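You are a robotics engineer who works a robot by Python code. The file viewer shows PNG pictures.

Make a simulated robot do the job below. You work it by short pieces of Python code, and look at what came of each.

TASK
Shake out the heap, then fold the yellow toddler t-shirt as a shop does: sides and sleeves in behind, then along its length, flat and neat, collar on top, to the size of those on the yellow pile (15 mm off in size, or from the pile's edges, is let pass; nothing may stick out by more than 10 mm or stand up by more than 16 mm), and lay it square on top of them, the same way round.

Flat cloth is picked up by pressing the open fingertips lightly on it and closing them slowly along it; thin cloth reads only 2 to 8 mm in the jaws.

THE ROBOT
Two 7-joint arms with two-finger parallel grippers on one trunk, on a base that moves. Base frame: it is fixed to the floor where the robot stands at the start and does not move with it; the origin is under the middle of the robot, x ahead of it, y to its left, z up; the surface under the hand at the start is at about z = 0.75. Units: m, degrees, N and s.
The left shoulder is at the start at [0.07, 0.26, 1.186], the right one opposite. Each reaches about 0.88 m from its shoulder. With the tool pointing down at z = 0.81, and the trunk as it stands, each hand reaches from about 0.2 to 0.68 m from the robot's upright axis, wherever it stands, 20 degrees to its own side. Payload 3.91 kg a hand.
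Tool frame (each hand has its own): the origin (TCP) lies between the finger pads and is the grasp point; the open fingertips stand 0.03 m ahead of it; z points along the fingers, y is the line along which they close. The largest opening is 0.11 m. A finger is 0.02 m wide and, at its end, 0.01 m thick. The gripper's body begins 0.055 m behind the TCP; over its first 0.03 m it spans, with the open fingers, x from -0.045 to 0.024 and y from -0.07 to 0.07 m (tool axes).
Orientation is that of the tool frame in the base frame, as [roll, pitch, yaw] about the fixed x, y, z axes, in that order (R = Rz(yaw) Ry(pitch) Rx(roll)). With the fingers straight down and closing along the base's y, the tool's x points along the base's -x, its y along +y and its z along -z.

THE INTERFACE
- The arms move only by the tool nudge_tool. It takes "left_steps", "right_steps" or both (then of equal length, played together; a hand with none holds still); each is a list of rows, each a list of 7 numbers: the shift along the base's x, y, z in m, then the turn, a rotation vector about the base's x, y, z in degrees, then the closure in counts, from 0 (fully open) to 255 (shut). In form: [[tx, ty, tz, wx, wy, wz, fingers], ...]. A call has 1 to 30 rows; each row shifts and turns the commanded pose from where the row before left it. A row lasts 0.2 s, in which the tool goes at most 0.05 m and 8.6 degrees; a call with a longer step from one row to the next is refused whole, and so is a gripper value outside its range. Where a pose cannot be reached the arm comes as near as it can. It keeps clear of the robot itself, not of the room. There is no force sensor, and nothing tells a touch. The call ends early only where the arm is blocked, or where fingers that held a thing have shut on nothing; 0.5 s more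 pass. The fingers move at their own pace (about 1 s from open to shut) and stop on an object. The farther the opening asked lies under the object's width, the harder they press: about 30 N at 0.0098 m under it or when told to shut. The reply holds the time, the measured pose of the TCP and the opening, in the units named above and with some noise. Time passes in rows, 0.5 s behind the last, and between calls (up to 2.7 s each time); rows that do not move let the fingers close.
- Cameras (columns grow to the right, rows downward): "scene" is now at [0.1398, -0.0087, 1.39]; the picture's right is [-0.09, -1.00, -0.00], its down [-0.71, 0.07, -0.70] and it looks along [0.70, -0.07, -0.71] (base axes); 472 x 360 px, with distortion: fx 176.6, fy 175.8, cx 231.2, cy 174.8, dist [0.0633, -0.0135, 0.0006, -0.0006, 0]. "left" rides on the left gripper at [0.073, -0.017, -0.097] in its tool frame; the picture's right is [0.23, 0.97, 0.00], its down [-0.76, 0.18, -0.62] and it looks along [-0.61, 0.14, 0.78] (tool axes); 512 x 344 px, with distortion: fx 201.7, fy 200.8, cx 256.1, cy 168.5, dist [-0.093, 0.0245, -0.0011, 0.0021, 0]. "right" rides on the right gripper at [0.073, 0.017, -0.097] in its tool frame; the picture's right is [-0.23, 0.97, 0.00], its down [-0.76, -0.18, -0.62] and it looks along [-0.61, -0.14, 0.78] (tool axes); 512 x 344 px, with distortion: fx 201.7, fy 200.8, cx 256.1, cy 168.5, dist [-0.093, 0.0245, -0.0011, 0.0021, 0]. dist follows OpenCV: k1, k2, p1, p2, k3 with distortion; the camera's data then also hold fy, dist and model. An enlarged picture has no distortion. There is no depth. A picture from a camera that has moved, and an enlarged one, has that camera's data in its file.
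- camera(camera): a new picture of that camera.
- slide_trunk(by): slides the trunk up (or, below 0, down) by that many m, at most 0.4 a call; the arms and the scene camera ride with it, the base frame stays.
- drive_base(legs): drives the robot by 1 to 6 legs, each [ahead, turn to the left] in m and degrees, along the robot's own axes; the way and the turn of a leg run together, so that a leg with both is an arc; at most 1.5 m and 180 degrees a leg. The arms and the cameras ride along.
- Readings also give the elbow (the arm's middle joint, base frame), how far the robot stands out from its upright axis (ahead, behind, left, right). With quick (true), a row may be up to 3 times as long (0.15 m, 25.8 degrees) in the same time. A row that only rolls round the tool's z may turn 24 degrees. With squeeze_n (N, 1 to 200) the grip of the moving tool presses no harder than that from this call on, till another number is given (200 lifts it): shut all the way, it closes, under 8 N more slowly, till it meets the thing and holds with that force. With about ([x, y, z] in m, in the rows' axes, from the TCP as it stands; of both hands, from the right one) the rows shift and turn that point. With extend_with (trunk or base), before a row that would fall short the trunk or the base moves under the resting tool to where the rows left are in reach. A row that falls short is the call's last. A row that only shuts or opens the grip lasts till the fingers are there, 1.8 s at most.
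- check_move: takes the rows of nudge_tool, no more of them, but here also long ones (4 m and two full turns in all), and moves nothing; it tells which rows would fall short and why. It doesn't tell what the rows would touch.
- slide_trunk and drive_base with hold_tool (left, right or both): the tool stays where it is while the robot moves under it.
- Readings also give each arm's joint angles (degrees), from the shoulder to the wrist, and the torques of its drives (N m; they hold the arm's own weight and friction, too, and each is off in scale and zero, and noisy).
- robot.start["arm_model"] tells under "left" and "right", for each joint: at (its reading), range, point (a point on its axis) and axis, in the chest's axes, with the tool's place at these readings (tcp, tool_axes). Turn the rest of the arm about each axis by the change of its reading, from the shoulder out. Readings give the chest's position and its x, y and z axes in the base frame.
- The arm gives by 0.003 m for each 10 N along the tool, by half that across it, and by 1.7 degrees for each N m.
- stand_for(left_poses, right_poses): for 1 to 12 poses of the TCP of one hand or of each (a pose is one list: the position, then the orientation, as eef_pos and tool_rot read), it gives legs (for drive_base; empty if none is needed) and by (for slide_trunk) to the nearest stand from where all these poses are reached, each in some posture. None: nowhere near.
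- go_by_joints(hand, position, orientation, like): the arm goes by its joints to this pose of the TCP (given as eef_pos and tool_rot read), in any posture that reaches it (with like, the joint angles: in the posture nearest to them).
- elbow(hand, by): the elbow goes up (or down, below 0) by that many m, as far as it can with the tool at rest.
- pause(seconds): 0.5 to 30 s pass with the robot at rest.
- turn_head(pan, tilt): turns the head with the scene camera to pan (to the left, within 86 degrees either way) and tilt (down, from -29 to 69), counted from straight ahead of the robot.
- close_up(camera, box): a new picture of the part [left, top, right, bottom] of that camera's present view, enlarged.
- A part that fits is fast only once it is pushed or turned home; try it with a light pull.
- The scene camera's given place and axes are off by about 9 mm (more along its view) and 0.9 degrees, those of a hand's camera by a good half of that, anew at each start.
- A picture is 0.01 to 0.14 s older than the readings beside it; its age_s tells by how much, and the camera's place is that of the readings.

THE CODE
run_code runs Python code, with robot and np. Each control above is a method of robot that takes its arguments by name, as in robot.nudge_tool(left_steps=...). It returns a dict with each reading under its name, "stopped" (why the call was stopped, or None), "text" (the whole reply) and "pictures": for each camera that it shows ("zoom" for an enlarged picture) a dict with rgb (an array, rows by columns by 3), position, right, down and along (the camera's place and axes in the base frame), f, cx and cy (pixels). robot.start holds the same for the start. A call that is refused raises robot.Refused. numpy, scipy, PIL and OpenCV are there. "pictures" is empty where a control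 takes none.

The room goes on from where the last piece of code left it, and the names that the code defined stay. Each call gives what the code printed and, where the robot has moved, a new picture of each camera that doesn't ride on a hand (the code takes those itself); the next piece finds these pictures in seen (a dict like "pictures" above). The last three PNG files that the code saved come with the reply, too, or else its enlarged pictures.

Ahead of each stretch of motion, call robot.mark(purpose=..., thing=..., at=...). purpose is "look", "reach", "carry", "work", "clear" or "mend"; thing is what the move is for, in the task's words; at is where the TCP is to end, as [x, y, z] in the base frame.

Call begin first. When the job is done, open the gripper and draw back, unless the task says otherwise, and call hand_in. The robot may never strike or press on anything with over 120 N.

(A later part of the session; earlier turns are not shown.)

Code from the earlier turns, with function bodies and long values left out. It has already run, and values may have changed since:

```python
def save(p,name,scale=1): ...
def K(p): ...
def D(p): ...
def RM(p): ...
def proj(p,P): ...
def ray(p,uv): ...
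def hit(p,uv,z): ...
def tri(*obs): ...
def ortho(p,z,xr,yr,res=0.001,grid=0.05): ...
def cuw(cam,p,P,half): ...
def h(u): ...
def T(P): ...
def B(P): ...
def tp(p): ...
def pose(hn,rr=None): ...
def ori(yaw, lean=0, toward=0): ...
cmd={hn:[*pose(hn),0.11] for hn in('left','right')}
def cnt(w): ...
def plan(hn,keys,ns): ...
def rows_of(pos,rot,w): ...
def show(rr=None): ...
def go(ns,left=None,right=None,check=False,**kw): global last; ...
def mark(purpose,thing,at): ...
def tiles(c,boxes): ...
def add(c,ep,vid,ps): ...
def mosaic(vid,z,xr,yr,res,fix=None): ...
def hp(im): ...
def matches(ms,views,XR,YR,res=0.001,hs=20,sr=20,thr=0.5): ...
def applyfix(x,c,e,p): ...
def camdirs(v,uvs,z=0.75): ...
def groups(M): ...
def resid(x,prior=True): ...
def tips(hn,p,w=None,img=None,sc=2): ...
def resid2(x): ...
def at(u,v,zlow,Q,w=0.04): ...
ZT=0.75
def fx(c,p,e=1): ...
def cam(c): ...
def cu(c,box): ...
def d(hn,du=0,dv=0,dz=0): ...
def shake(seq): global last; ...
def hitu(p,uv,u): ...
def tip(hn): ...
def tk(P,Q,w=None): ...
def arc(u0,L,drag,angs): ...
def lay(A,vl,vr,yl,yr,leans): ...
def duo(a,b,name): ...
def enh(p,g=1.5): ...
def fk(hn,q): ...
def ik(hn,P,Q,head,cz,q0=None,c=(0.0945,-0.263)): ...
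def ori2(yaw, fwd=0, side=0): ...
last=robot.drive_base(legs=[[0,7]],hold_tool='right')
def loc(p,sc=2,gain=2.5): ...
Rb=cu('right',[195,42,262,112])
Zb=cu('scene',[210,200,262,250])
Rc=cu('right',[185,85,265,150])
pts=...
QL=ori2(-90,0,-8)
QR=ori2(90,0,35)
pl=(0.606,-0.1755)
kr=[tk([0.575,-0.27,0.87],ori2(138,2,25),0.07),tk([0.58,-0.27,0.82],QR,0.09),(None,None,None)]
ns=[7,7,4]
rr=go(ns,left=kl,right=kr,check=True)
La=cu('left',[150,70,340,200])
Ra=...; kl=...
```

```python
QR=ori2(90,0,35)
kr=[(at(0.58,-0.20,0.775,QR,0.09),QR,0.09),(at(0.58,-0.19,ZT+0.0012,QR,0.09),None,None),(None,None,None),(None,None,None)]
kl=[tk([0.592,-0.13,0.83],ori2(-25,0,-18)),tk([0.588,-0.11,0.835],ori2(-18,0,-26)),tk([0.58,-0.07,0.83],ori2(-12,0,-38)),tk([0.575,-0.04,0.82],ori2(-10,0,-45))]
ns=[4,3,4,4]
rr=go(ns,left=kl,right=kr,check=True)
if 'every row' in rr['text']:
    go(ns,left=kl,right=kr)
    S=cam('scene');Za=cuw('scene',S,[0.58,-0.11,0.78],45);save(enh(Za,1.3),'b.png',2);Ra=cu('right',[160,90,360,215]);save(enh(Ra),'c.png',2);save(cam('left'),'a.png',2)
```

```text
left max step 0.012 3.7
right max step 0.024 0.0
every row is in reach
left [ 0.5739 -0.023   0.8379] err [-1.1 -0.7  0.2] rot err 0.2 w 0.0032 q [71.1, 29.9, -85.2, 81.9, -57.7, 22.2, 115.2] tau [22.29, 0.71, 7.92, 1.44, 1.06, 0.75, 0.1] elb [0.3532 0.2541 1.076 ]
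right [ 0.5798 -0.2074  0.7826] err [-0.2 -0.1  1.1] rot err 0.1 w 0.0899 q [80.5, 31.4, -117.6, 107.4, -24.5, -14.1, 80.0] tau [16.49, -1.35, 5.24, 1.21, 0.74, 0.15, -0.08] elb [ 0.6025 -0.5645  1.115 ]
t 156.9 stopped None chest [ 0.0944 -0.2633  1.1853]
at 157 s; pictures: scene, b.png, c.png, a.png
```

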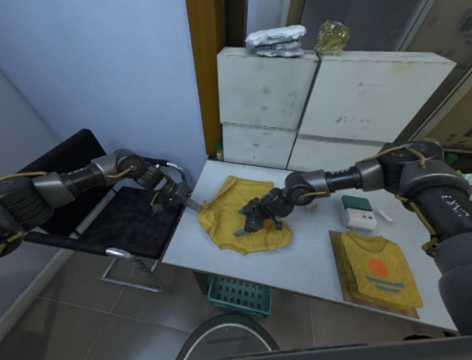

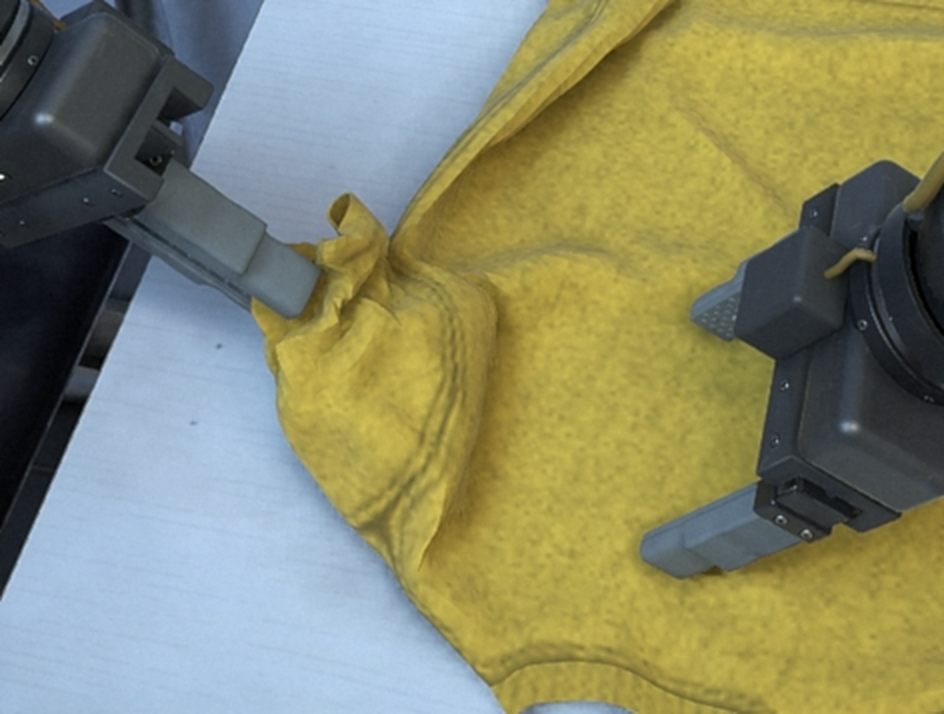

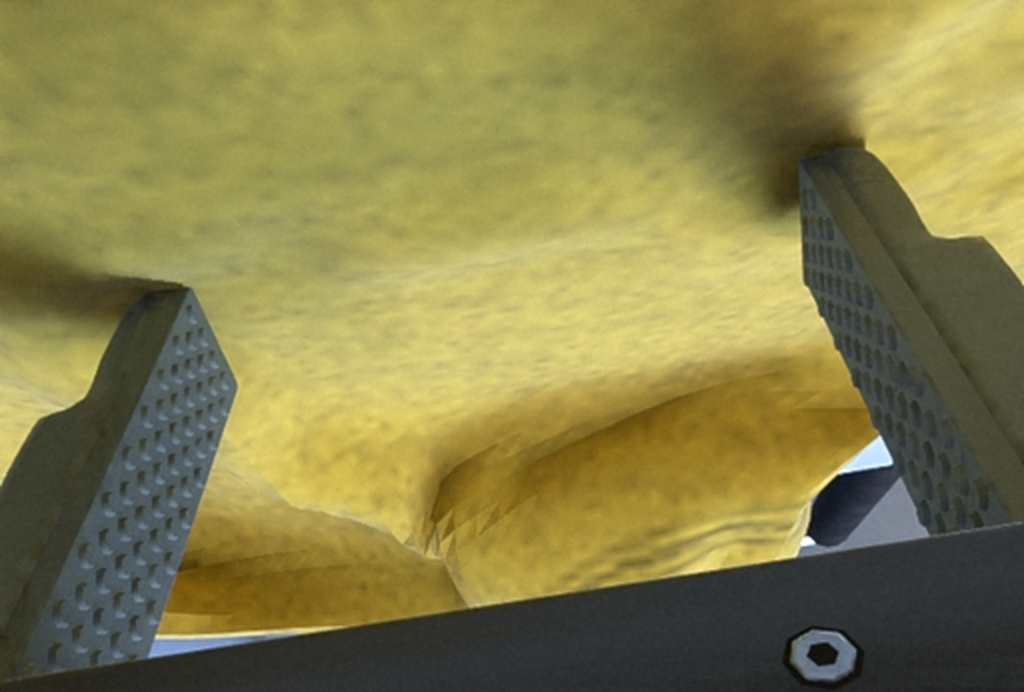

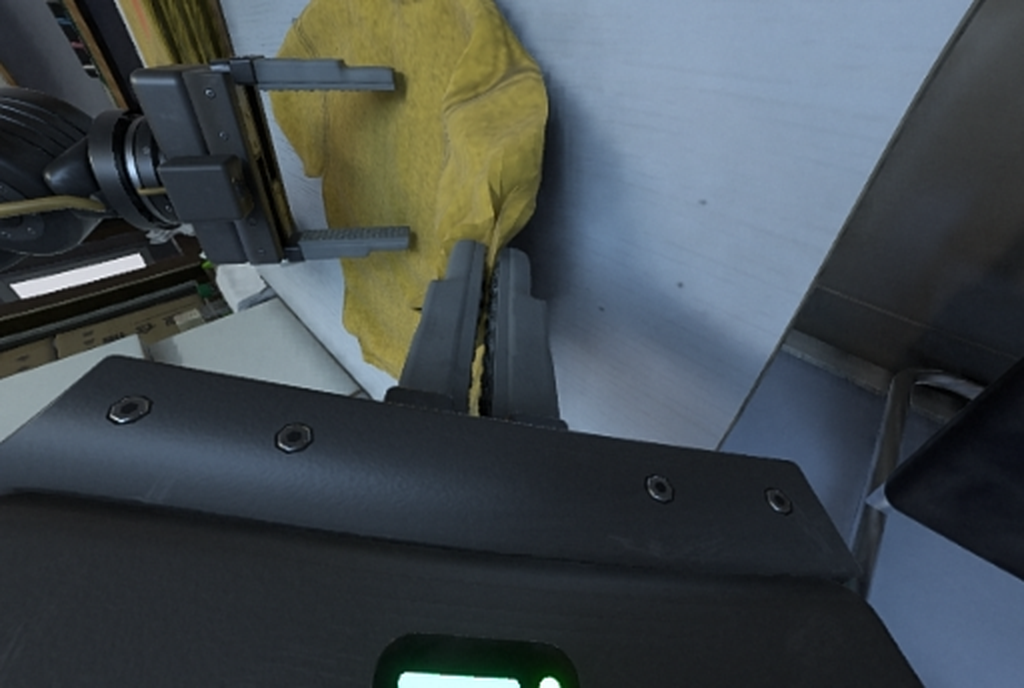

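```python
kl=[tk([0.563,-0.012,0.80],ori2(-10,0,-50))]
go([6],left=kl)
S=cam('scene');Za=cuw('scene',S,[0.58,-0.10,0.78],45);save(enh(Za,1.3),'b.png',2);save(cam('left'),'a.png',2)
Z=cuw('scene',S,[0.63,-0.2,0.76],85); save(ortho(Z,0.755,(0.42,0.88),(-0.48,0.04),0.0006,0.02),'c.png')
```

```text
left [0.5623 0.0066 0.8159] err [-0.7 -0.6 -0.2] rot err 0.2 w 0.0032 q [67.8, 33.0, -85.5, 78.0, -55.8, 28.6, 108.4] tau [21.16, 1.37, 7.69, 1.03, 0.82, 0.94, -0.07] elb [0.3328 0.2679 1.061 ]
right [ 0.5797 -0.2071  0.7826] err [-0.3  0.1  1.1] rot err 0.1 w 0.0899 q [80.5, 31.4, -117.6, 107.4, -24.5, -14.1, 80.0] tau [16.2, -1.5, 5.6, 1.12, 0.78, 0.08, -0.09] elb [ 0.6025 -0.5645  1.115 ]
t 158.4 stopped None chest [ 0.0944 -0.263   1.1853]
at 159 s; pictures: scene, b.png, a.png, c.png
```

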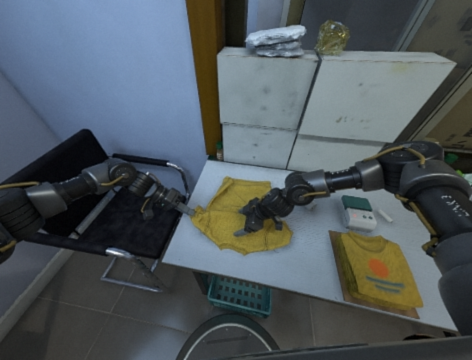

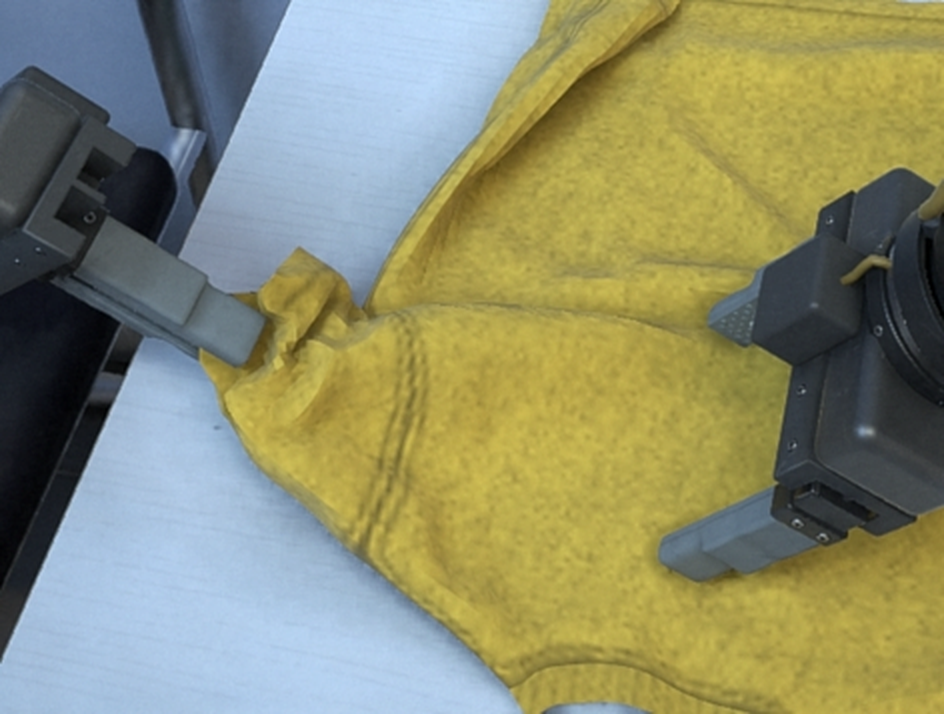

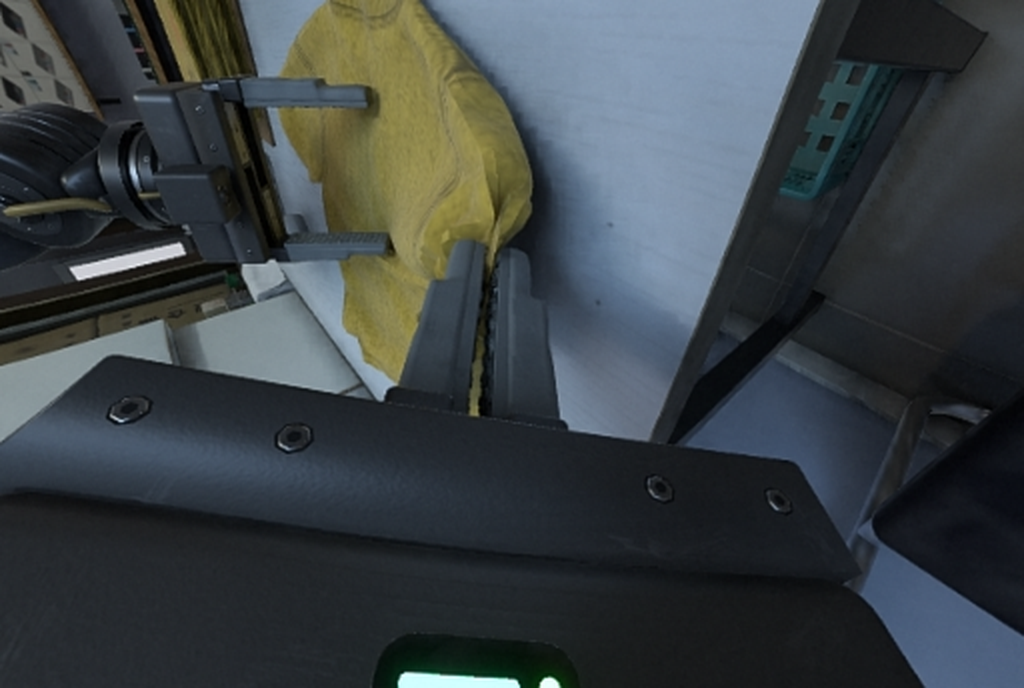

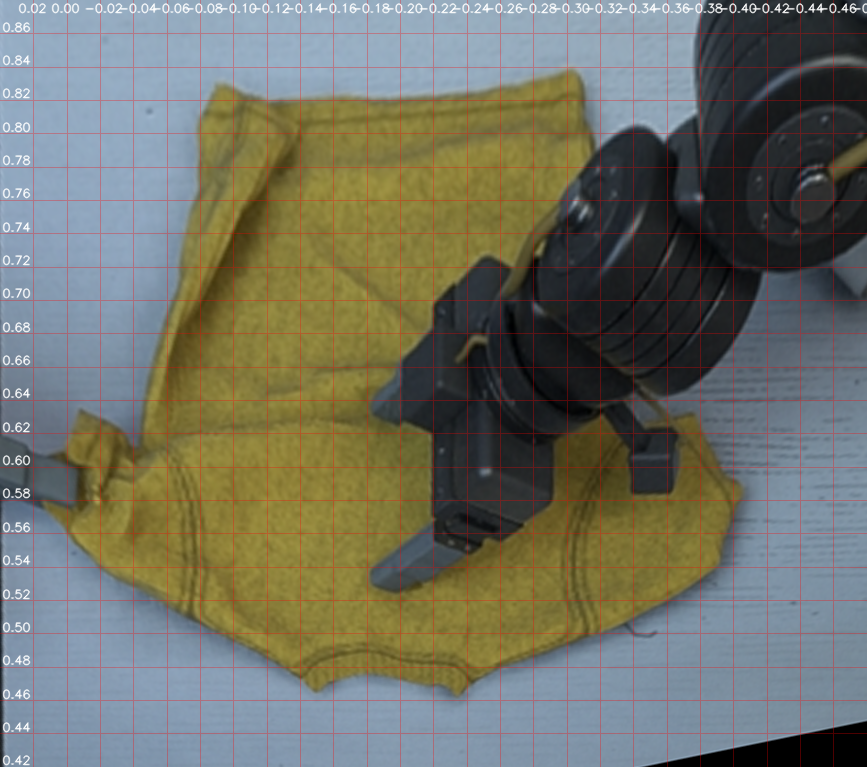

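```python
Q=ori2(-10,0,-42)
kl=[tk([0.578,-0.006,0.765],Q),tk([0.578,0.002,0.772],Q,0.022),tk([0.58,0.022,0.795],ori2(-15,0,-38),0.03),tk([0.60,0.01,0.85],ori2(-50,0,-20),0.035)]
ns=[4,3,3,6]
rr=go(ns,left=kl,check=True)
if 'every row' in rr['text']:
    go(ns,left=kl)
    S=cam('scene');Za=cuw('scene',S,[0.59,-0.04,0.77],30);save(enh(Za,1.3),'b.png',2);L=cam('left');save(L,'a.png',2)
    La=cuw('left',L,[0.59,-0.025,0.765],75);save(enh(La),'c.png',2)
```

```text
left max step 0.013 7.8
every row is in reach
left [0.5995 0.0184 0.874 ] err [-0.5 -0.1  0.5] rot err 0.1 w 0.0359 q [89.1, 23.4, -101.3, 82.5, -64.3, 15.2, 84.5] tau [23.72, -0.39, 8.01, -0.76, 0.63, 0.35, 0.08] elb [0.3959 0.2263 1.174 ]
right [ 0.5797 -0.2072  0.7826] err [-0.3 -0.   1.1] rot err 0.1 w 0.0899 q [80.3, 31.4, -117.6, 107.3, -24.4, -14.1, 79.9] tau [16.79, -0.76, 5.53, 1.18, 0.65, 0.04, -0.14] elb [ 0.6016 -0.5644  1.116 ]
t 162.5 stopped None chest [ 0.0944 -0.2631  1.1863]
at 163 s; pictures: scene, b.png, a.png, c.png
```

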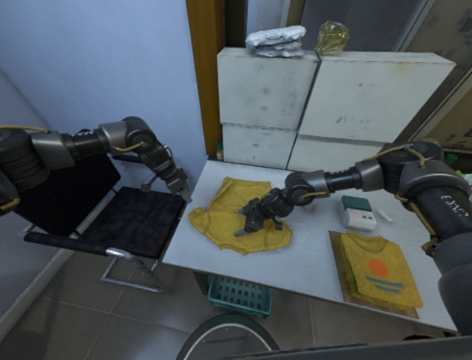

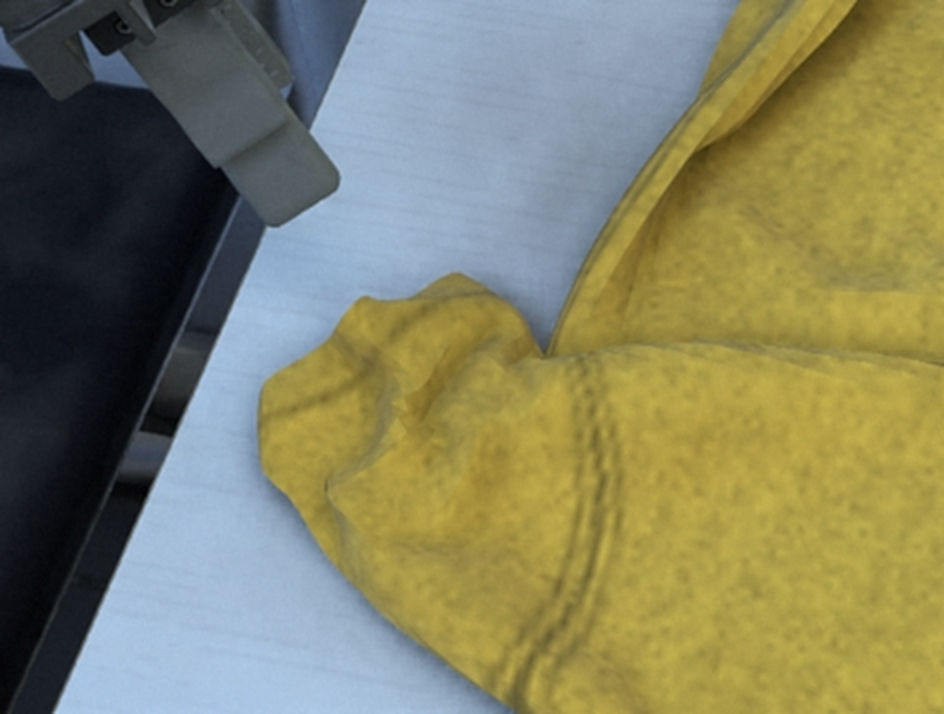

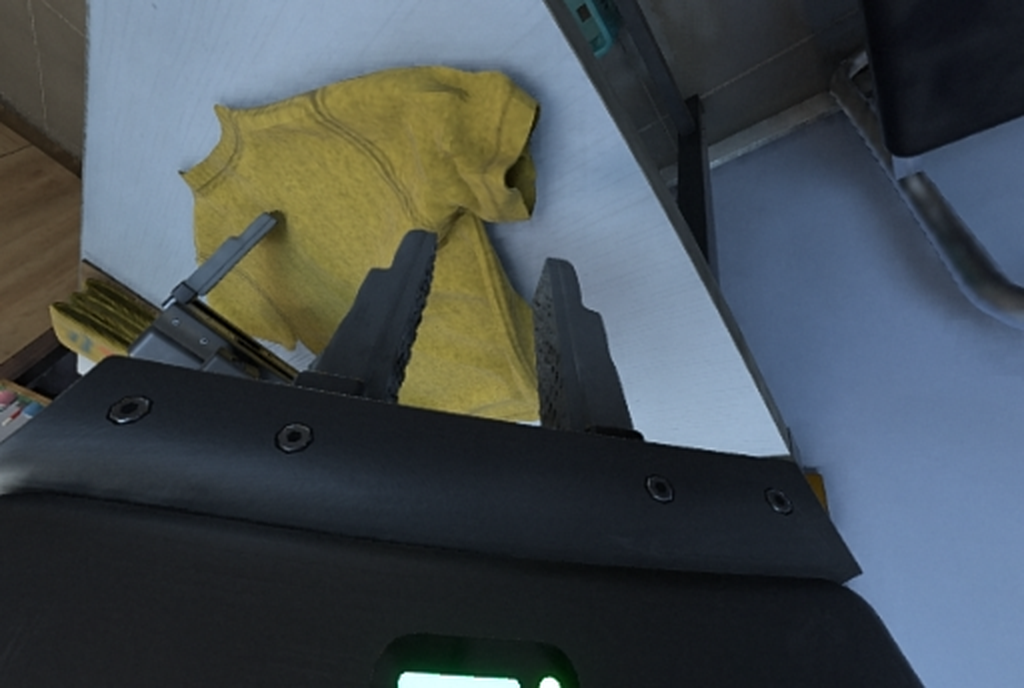

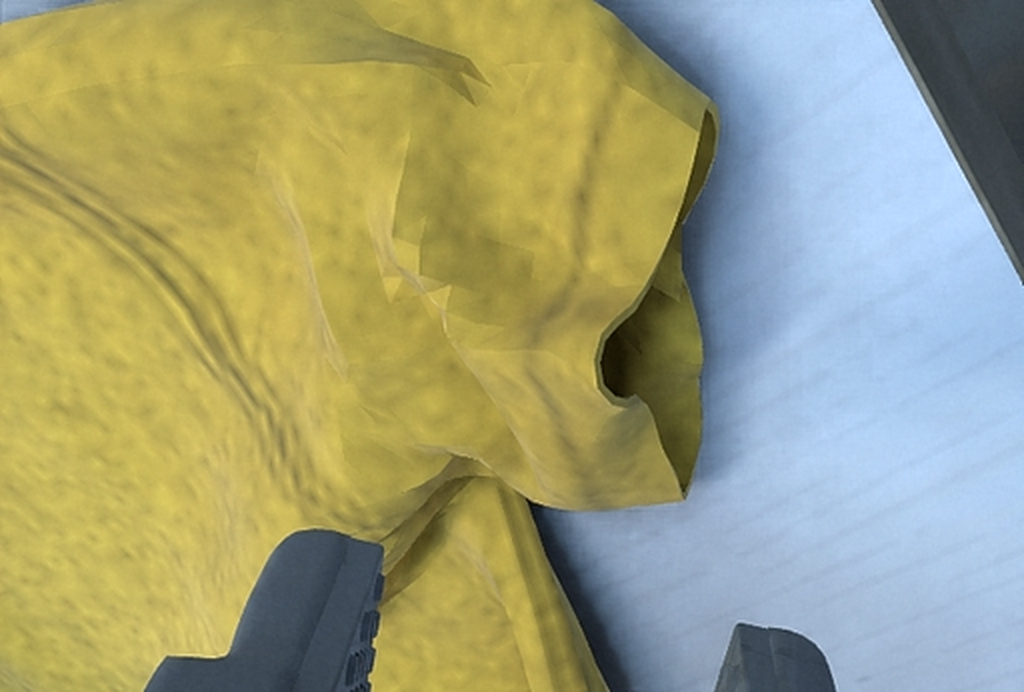

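```python
Z=cuw('scene',S,[0.63,-0.17,0.76],75); save(ortho(Z,0.755,(0.42,0.88),(-0.44,0.06),0.0006,0.02),'a.png')
Zb=cuw('scene',S,[0.74,-0.13,0.76],40); save(enh(Zb,1.3),'b.png',2)
for k,(a_,b_) in {'U':((685,498),(457,272)),'T':((712,105),(262,385)),'armpit':((480,470),(547,356)),'loop':((600,370),(362,298))}.items(): print(k,*tri((La,h(a_)),(Za,h(b_))))
save(ortho(L,0.758,(0.46,0.70),(-0.2,0.06),0.0004,0.02),'c.png')
```

```text
U [ 0.6245 -0.0197  0.7592] [0.0001 0.0001]
T [0.5779 0.02   0.7602] [0.0013 0.0013]
armpit [ 0.6034 -0.0516  0.7578] [0.0011 0.0011]
loop [ 0.5946 -0.0051  0.7826] [0.0025 0.0025]
at 163 s; pictures: a.png, b.png, c.png
```

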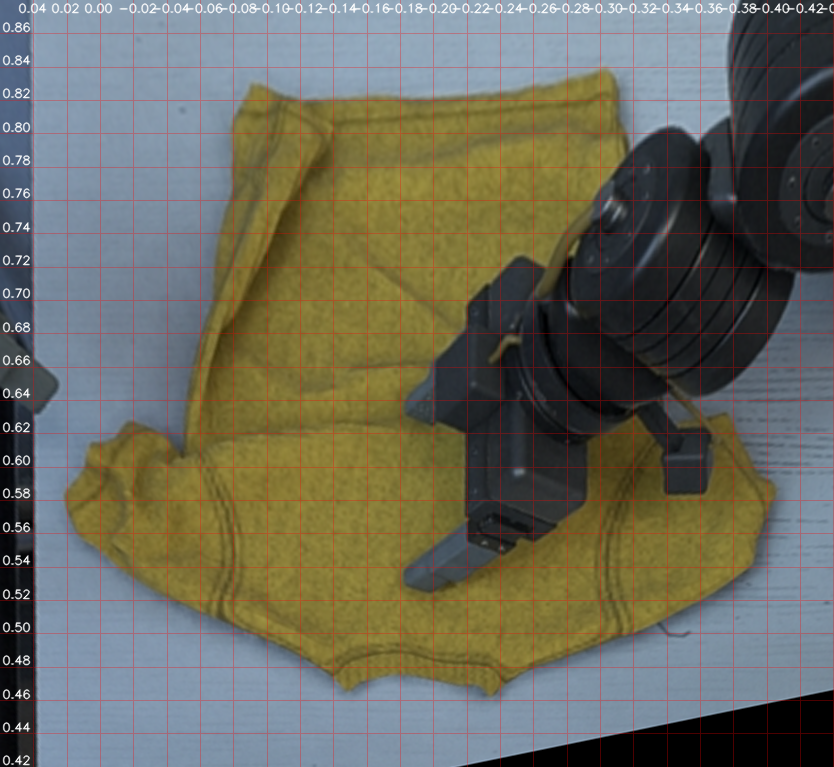

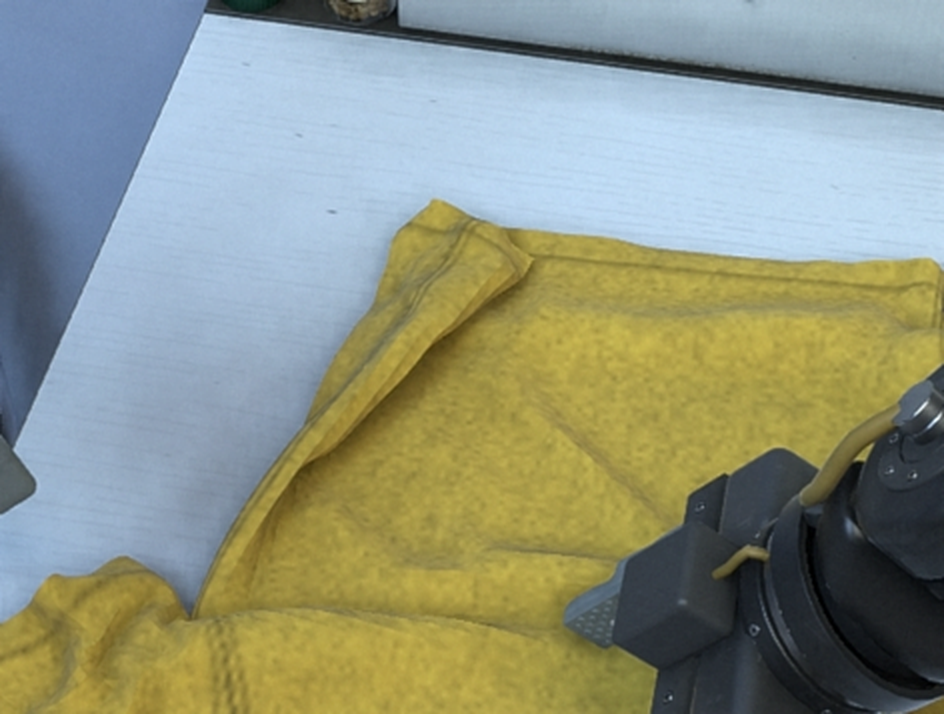

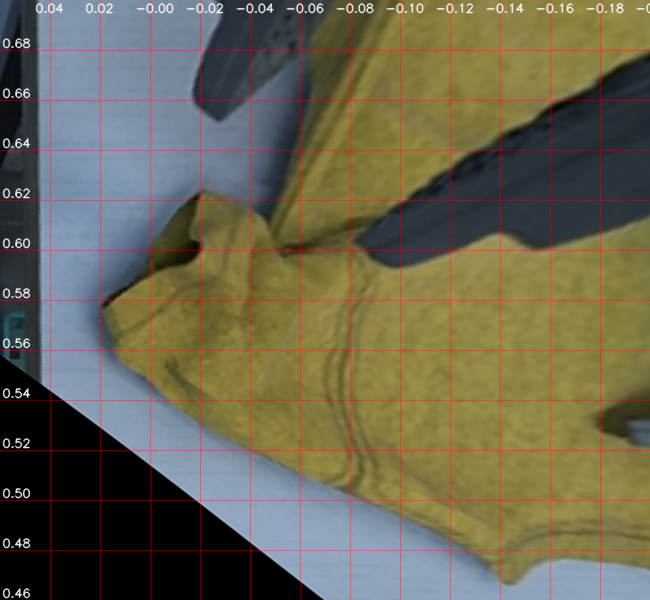

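```python
Q=ori(-70,28,-25)
kl=[tk([0.72,-0.08,0.83],ori(-62,24,-40),0.01),(at(0.778,-0.140,0.785,Q,0.0),Q,0.0),(at(0.78,-0.142,ZT+0.0015,Q,0.0),None,None),(at(0.789,-0.164,ZT+0.0015,Q,0.0),None,None),(at(0.787,-0.162,0.785,Q,0.0),None,None),tk([0.70,-0.06,0.85],ori(-50,16,-45),0.03)]
ns=[5,4,4,6,3,6]
rr=go(ns,left=kl,check=True)
if 'every row' in rr['text']:
    mark('mend','yellow toddler t-shirt (smooth the lower body)',kl[3][0])
    go(ns,left=kl)
    S=cam('scene');Z=cuw('scene',S,[0.63,-0.17,0.76],75); save(ortho(Z,0.755,(0.42,0.88),(-0.44,0.06),0.0006,0.02),'a.png');save(enh(Z,1.3),'b.png',2)
```

```text
left max step 0.036 5.5
every row is in reach
left [ 0.6945 -0.0554  0.8747] err [-0.6 -0.3  0.7] rot err 0.5 w 0.0299 q [88.3, 6.3, -99.8, 65.2, -63.8, 3.0, 83.5] tau [26.4, -1.24, 6.38, 0.85, 0.64, 0.11, 0.11] elb [0.4472 0.1257 1.169 ]
right [ 0.5798 -0.2074  0.7826] err [-0.2 -0.1  1.1] rot err 0.1 w 0.0899 q [80.4, 31.5, -117.6, 107.4, -24.5, -14.1, 80.0] tau [16.33, -1.03, 5.55, 1.08, 0.65, 0.08, -0.09] elb [ 0.6025 -0.5645  1.115 ]
t 168.5 stopped None chest [ 0.0943 -0.2631  1.1856]
at 169 s; pictures: scene, a.png, b.png
```

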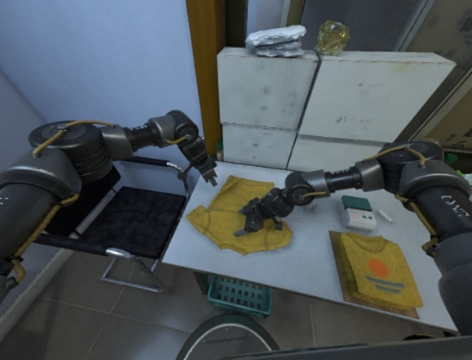

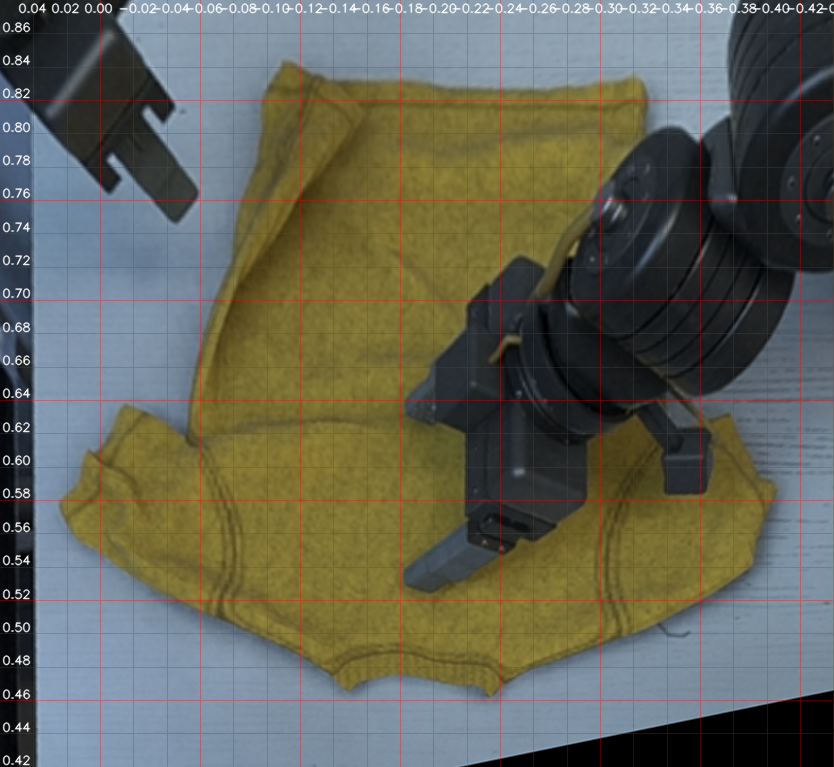

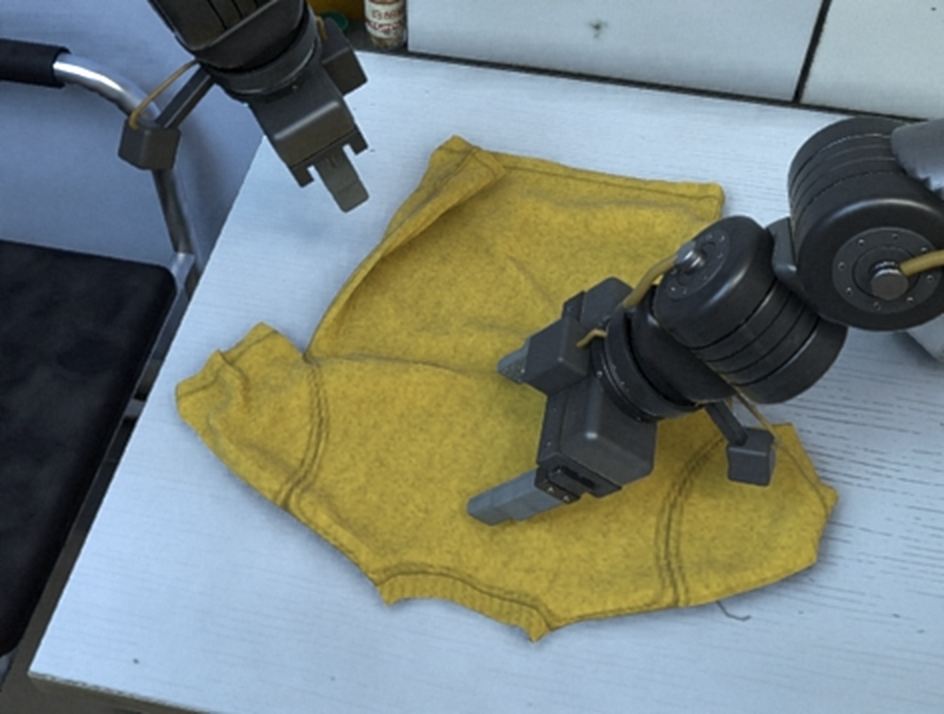

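```python
QR=ori2(90,0,35)
mark('reach','yellow toddler t-shirt (left fold line and cuff)',at(0.585,-0.117,ZT+0.0012,QR,0.11))
go([3],right=[(at(0.582,-0.185,0.785,QR,0.10),QR,0.10)])
last=robot.drive_base(legs=[[0,-22.5]],hold_tool='both'); print(last['robot x, y, heading'],last['stopped']); show()
S=cam('scene');Za=cuw('scene',S,[0.59,-0.04,0.77],30);L=cam('left');
save(ortho(Za,0.758,(0.50,0.68),(-0.14,0.04),0.0003,0.01),'a.png')
```

```text
left [ 0.6952 -0.0555  0.8744] err [ 0.1 -0.4  0.4] rot err 0.2 w 0.0299 q [88.3, 5.9, -99.9, 64.2, -64.1, 3.8, 83.1] tau [24.91, -1.19, 6.85, -0.6, 0.77, 0.12, 0.03] elb [0.4478 0.1226 1.169 ]
right [ 0.5824 -0.2029  0.8154] err [ 0.4 -0.6  0.1] rot err 0.1 w 0.1001 q [84.0, 31.8, -115.7, 110.2, -28.2, -13.5, 83.9] tau [18.35, -1.9, 6.64, 0.95, 1.09, 0.25, -0.09] elb [ 0.6053 -0.5659  1.137 ]
t 169.5 stopped None chest [ 0.0948 -0.2632  1.1855]
[0.1301, -0.248, 2.3] None
left [ 0.6931 -0.051   0.874 ] err [-2.1  4.1 -0. ] rot err 0.2 w 0.0299 q [87.4, 42.3, -97.4, 97.3, -65.4, -7.2, 99.0] tau [20.23, -1.23, 7.72, -0.22, 0.61, -0.02, 0.0] elb [0.5093 0.1912 1.169 ]
right [ 0.5817 -0.1991  0.8153] err [-0.3  3.1 -0. ] rot err 0.2 w 0.1001 q [83.4, 2.8, -113.0, 86.5, -32.3, 2.4, 77.5] tau [19.07, -2.01, 6.69, 0.09, 1.27, 0.2, -0.13] elb [ 0.514  -0.5548  1.131 ]
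t 173.7 stopped None chest [ 0.0948 -0.2632  1.1865]
at 174 s; pictures: scene, a.png
```

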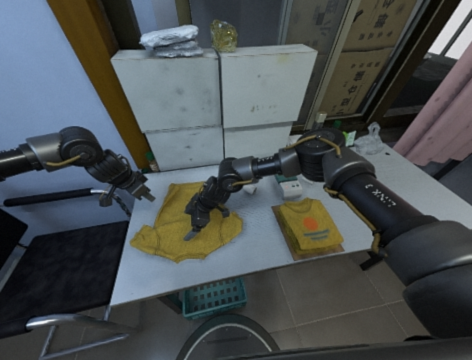

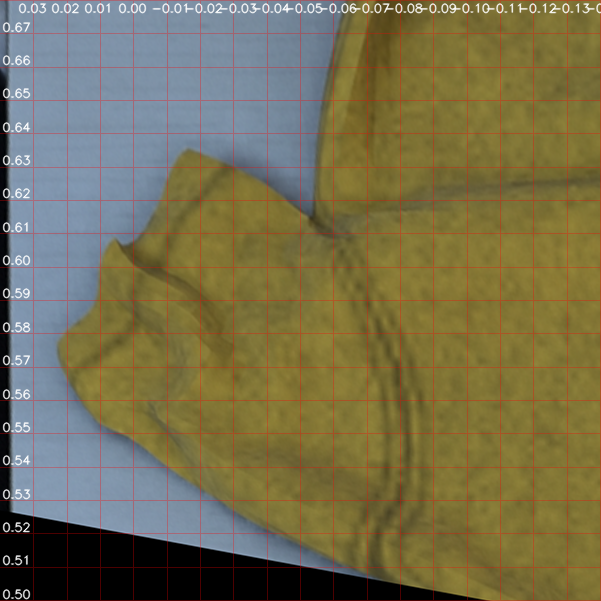

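```python
def sync():
    for hn in cmd: cmd[hn][0],cmd[hn][1]=pose(hn)
sync()
QL=ori(-28,6,-118); QR=ori2(90,0,35)
kl=[(at(0.596,0.006,0.80,QL,0.038),QL,0.038),(at(0.596,0.006,ZT+0.0005,QL,0.038),None,None),(at(0.590,-0.005,ZT,QL,0.0),None,0.0)]
kr=[(at(0.585,-0.12,0.785,QR,0.11),QR,0.11),(at(0.585,-0.117,ZT+0.0012,QR,0.11),None,None),(None,None,None)]
ns=[6,4,8]
def arcp(u,vh,r,a,z0=0.756): return [u,vh+r*np.cos(np.radians(a)),z0+r*np.sin(np.radians(a))]
kl2=[tk(arcp(0.589,-0.109,0.104,25),ori2(-22,0,-22)),tk(arcp(0.588,-0.109,0.103,55),ori2(-15,0,-30)),tk(arcp(0.587,-0.109,0.102,80),ori2(-10,0,-25))]
rr=go(ns+[4,4,4],left=kl+kl2,right=kr+[(None,None,None)]*3,check=True)
if 'every row' in rr['text']:
    go(ns,left=kl,right=kr)
    save(cam('left'),'a.png',2)
```

```text
left max step 0.026 5.6
right max step 0.013 0.0
every row is in reach
left [ 0.5913 -0.0015  0.7819] err [-0.2  0.7  1.2] rot err 0.2 w 0.003 q [80.8, 45.4, -105.9, 102.1, -65.9, -5.8, 122.3] tau [17.47, 1.38, 6.1, 1.22, 0.27, 0.15, -0.03] elb [0.4926 0.2095 1.1329]
right [ 0.5849 -0.1342  0.7825] err [-0.1  0.   1. ] rot err 0.2 w 0.1079 q [78.1, -7.5, -113.0, 72.4, -32.4, 4.1, 75.3] tau [18.26, -3.26, 6.25, -0.24, 0.73, 0.12, -0.05] elb [ 0.5059 -0.4862  1.099 ]
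t 178.2 stopped None chest [ 0.0942 -0.2631  1.1876]
at 178 s; pictures: scene, a.png
```

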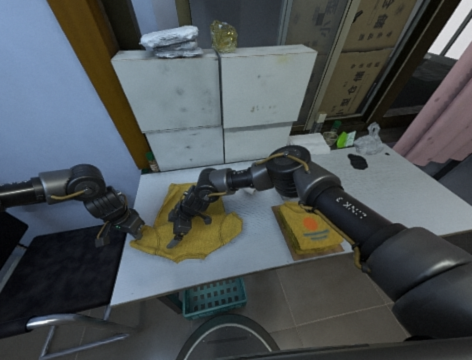

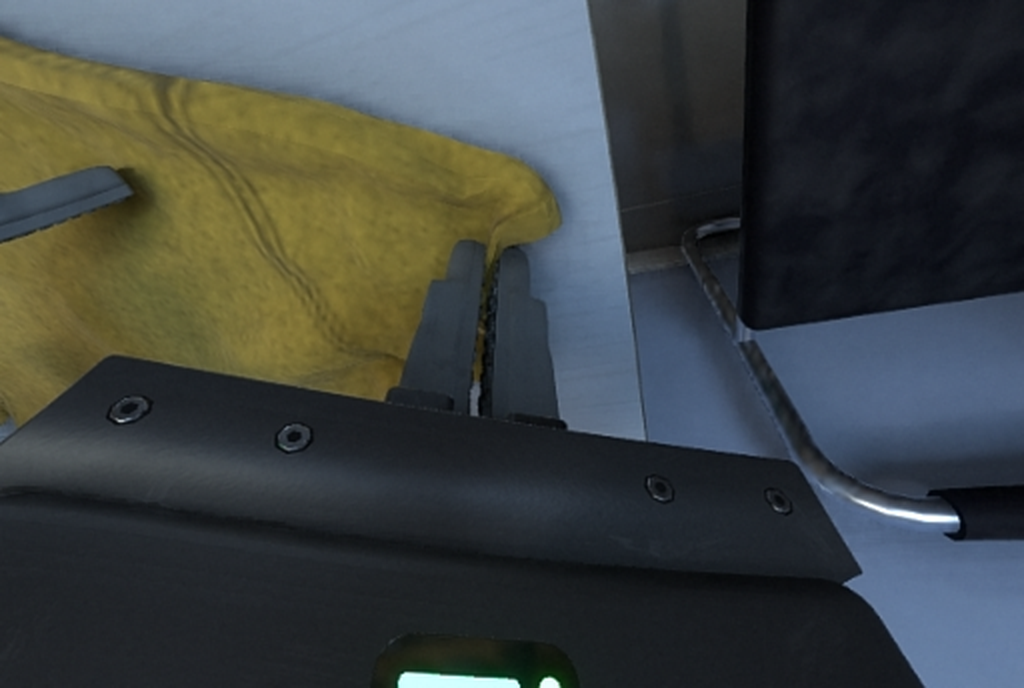

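```python
kl2=[tk(arcp(0.589,-0.109,0.106,25),ori2(-22,0,-22)),tk(arcp(0.588,-0.109,0.106,55),ori2(-15,0,-30)),tk(arcp(0.587,-0.109,0.106,82),ori2(-10,0,-25))]
mark('work','yellow toddler t-shirt (fold the left sleeve in)',kl2[-1][0])
go([4,4,4],left=kl2)
S=cam('scene');Z=cuw('scene',S,[0.63,-0.13,0.78],60);save(enh(Z,1.3),'b.png',2);save(cam('left'),'a.png',2);save(cam('right'),'c.png',2)
```

```text
left [ 0.5873 -0.0831  0.8838] err [0.3 0.6 0.2] rot err 0.1 w 0.003 q [84.5, 50.4, -95.0, 114.3, -59.8, 2.3, 148.1] tau [17.77, 0.26, 8.56, 0.43, 1.03, 0.06, 0.11] elb [0.4767 0.2348 1.158 ]
right [ 0.5849 -0.1338  0.7825] err [-0.1  0.4  1. ] rot err 0.2 w 0.1079 q [78.6, -7.6, -113.9, 72.7, -31.5, 4.4, 76.1] tau [18.07, -3.53, 6.1, -0.23, 0.71, 0.09, -0.13] elb [ 0.507  -0.4853  1.101 ]
t 181.0 stopped None chest [ 0.0945 -0.2633  1.1865]
at 181 s; pictures: scene, b.png, a.png, c.png
```

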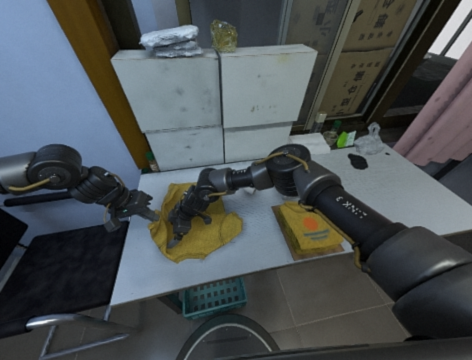

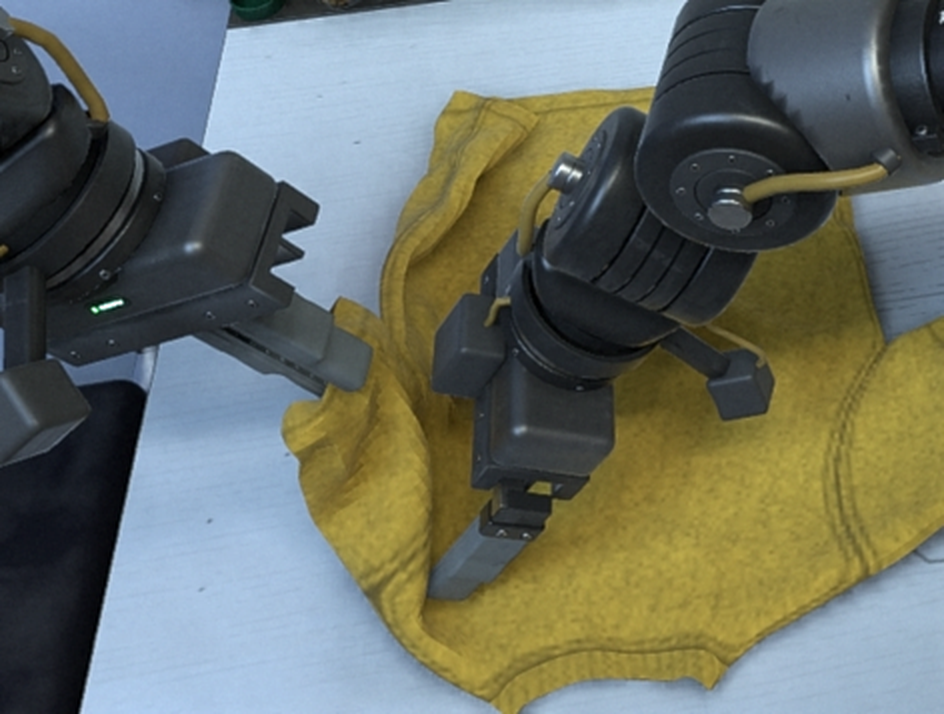

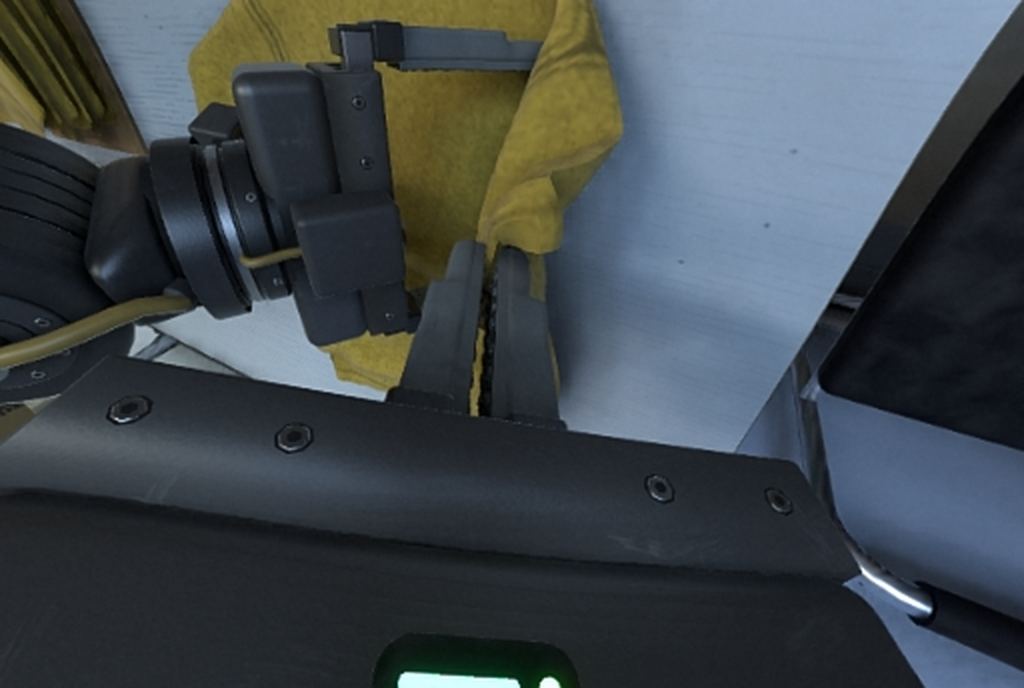

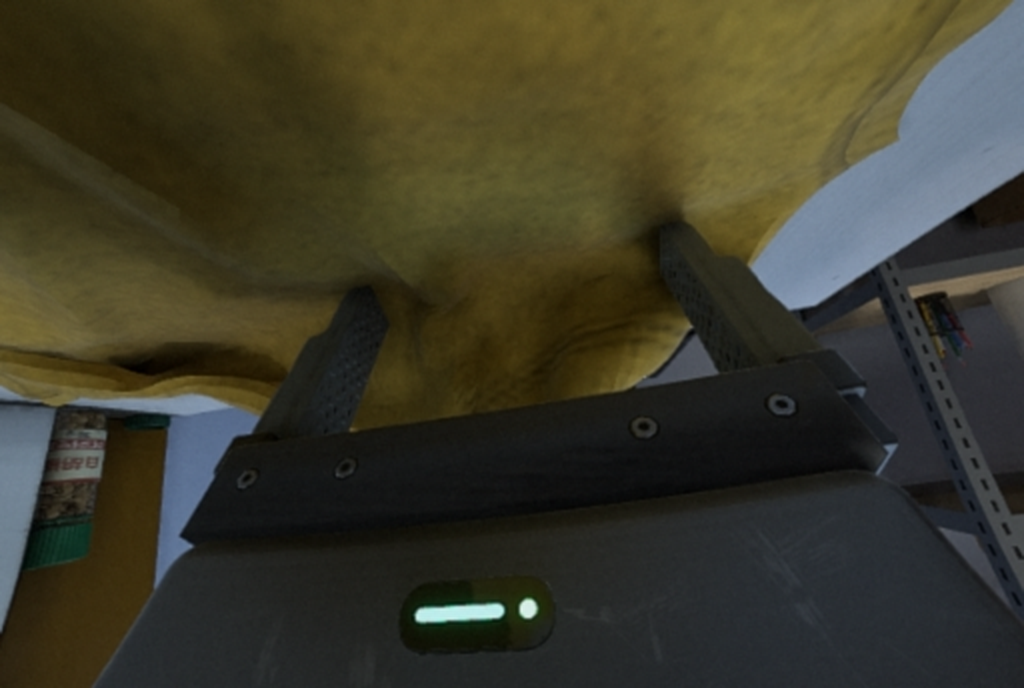

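```python
kr=[(d('right',0,-0.012,0.018),None,None),(d('right',0,-0.085,0.07),ori2(80,0,30),0.09),tk([0.585,-0.33,0.87],ori2(55,0,18),0.06),tk([0.585,-0.40,0.86],ori2(38,0,10),0.045),tk([0.585,-0.405,0.85],ori2(32,0,8),0.04)]
kl=[(None,None,None),tk(arcp(0.587,-0.109,0.104,92),ori2(-9,0,-18)),tk(arcp(0.587,-0.109,0.101,122),ori2(-6,0,0)),tk(arcp(0.587,-0.109,0.096,152),ori2(-4,0,18)),tk([0.587,-0.198,0.772],ori2(-3,0,30))]
ns=[2,3,5,4,4]
rr=go(ns,left=kl,right=kr,check=True)
if 'every row' in rr['text']:
    go(ns,left=kl,right=kr)
    S=cam('scene');Z=cuw('scene',S,[0.63,-0.2,0.76],80); save(ortho(Z,0.755,(0.42,0.88),(-0.44,0.02),0.0006,0.02),'b.png');save(cam('left'),'a.png',2);save(cam('right'),'c.png',2)
```

```text
left max step 0.016 4.7
right max step 0.033 5.7
left hand would fall short: row 11, 12, 13, 14, 16, 18 (row 11: joint 5, 7 at its end (1 is at the shoulder); short by 0.012 m and 4.0 degrees; the last pose is in reach with the trunk moved by -0.3 m; with extend_with the robot looks for a place from which the rows are in reach)
at 181 s; pictures: scene
```

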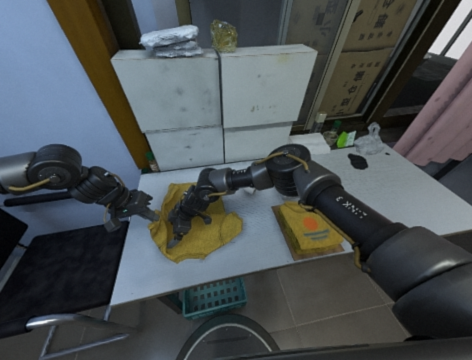

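```python
ok=None
for y,f,s_ in[(-12,10,25),(-15,15,25),(-12,20,25),(-15,10,15),(-20,15,15),(-20,20,10),(-22,10,5)]:
    kl=[(None,None,None),tk(arcp(0.587,-0.109,0.104,92),ori2(-11,f*0.25,-20)),tk(arcp(0.587,-0.109,0.101,122),ori2(y,f*0.7,-20+(s_+20)*0.4)),tk(arcp(0.587,-0.109,0.096,152),ori2(y,f,-20+(s_+20)*0.75)),tk([0.587,-0.198,0.772],ori2(y,f,s_))]
    print(y,f,s_); rr=go(ns,left=kl,right=kr,check=True)
    if 'every row' in rr['text']: ok=kl; break
```

```text
-12 10 25
left max step 0.015 4.1
right max step 0.033 5.7
left hand would fall short: row 11, 12, 13, 14, 17 (row 11: joint 5, 7 at its end (1 is at the shoulder); short by 0.007 m and 2.0 degrees; the last pose is in reach with the trunk moved by 0.2 m; with extend_with the robot looks for a place from which the rows are in reach)
-15 15 25
left max step 0.015 4.2
right max step 0.033 5.7
left hand would fall short: row 11, 12, 13, 14, 16 (row 11: joint 5, 7 at its end (1 is at the shoulder); short by 0.007 m and 2.0 degrees; the last pose is in reach with the trunk moved by 0.2 m; with extend_with the robot looks for a place from which the rows are in reach)
-12 20 25
left max step 0.015 4.3
right max step 0.033 5.7
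left hand would fall short: row 10, 11, 12, 13, 14, 15, 17 (row 10: joint 5, 7 at its end (1 is at the shoulder); short by 0.013 m and 4.0 degrees; the last pose is in reach with the trunk moved by 0.15 m; with extend_with the robot looks for a place from which the rows are in reach)
-15 10 15
left max step 0.015 3.2
right max step 0.033 5.7
left hand would fall short: row 14 (row 14: joint 5, 7 at its end (1 is at the shoulder); short by 0.006 m and 2.0 degrees; the last pose is in reach with the trunk moved by -0.25 m; with extend_with the robot looks for a place from which the rows are in reach)
-20 15 15
left max step 0.015 3.9
right max step 0.033 5.7
left hand would fall short: row 14 (row 14: joint 5, 7 at its end (1 is at the shoulder); short by 0.005 m and 1.0 degrees; the last pose is in reach with the trunk moved by 0.2 m; with extend_with the robot looks for a place from which the rows are in reach)
-20 20 10
left max step 0.015 3.8
right max step 0.033 5.7
left hand would fall short: row 13, 14 (row 13: joint 5, 7 at its end (1 is at the shoulder); short by 0.007 m and 2.0 degrees; the last pose is in reach with the trunk moved by 0.2 m; with extend_with the robot looks for a place from which the rows are in reach)
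-22 10 5
left max step 0.015 3.4
right max step 0.033 5.7
every row is in reach
at 181 s; pictures: scene
```

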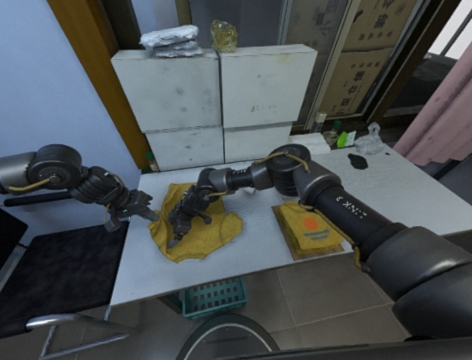

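```python
for y,f,s_ in[(-10,-12,20),(-10,-10,12),(-12,-5,10),(-15,0,8),(-22,10,5)]:
    kl=[(None,None,None),tk(arcp(0.587,-0.109,0.104,92),ori2(-11,f*0.25,-20)),tk(arcp(0.587,-0.109,0.101,122),ori2(y,f*0.7,-20+(s_+20)*0.35)),tk(arcp(0.587,-0.109,0.096,152),ori2(y,f,-20+(s_+20)*0.7)),tk([0.587,-0.198,0.772],ori2(y,f,s_))]
    rr=go(ns,left=kl,right=kr,check=True)
    if 'every row' in rr['text']: break
print(y,f,s_)
go(ns,left=kl,right=kr)
S=cam('scene');Z=cuw('scene',S,[0.63,-0.2,0.76],80); save(ortho(Z,0.755,(0.42,0.88),(-0.44,0.02),0.0006,0.02),'b.png');save(cam('left'),'a.png',2);save(cam('right'),'c.png',2)
```

```text
left max step 0.015 3.7
right max step 0.033 5.7
every row is in reach
-10 -12 20
left [ 0.5919 -0.2063  0.7955] err [-0.3  0.   0.5] rot err 0.2 w 0.0028 q [89.5, -6.1, -125.7, 71.5, -77.5, 20.1, 162.6] tau [22.72, -0.08, 5.21, -0.57, -0.53, 0.06, 0.0] elb [ 0.5542 -0.1113  1.164 ]
right [ 0.5856 -0.4084  0.8748] err [0.6 0.  0. ] rot err 0.1 w 0.0416 q [96.3, 17.7, -110.5, 101.0, -62.8, 4.1, 135.7] tau [20.31, -0.98, 6.61, -1.2, 0.29, 0.13, -0.12] elb [ 0.4973 -0.6505  1.215 ]
t 185.2 stopped None chest [ 0.0948 -0.2632  1.1854]
at 187 s; pictures: scene, b.png, a.png, c.png
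```

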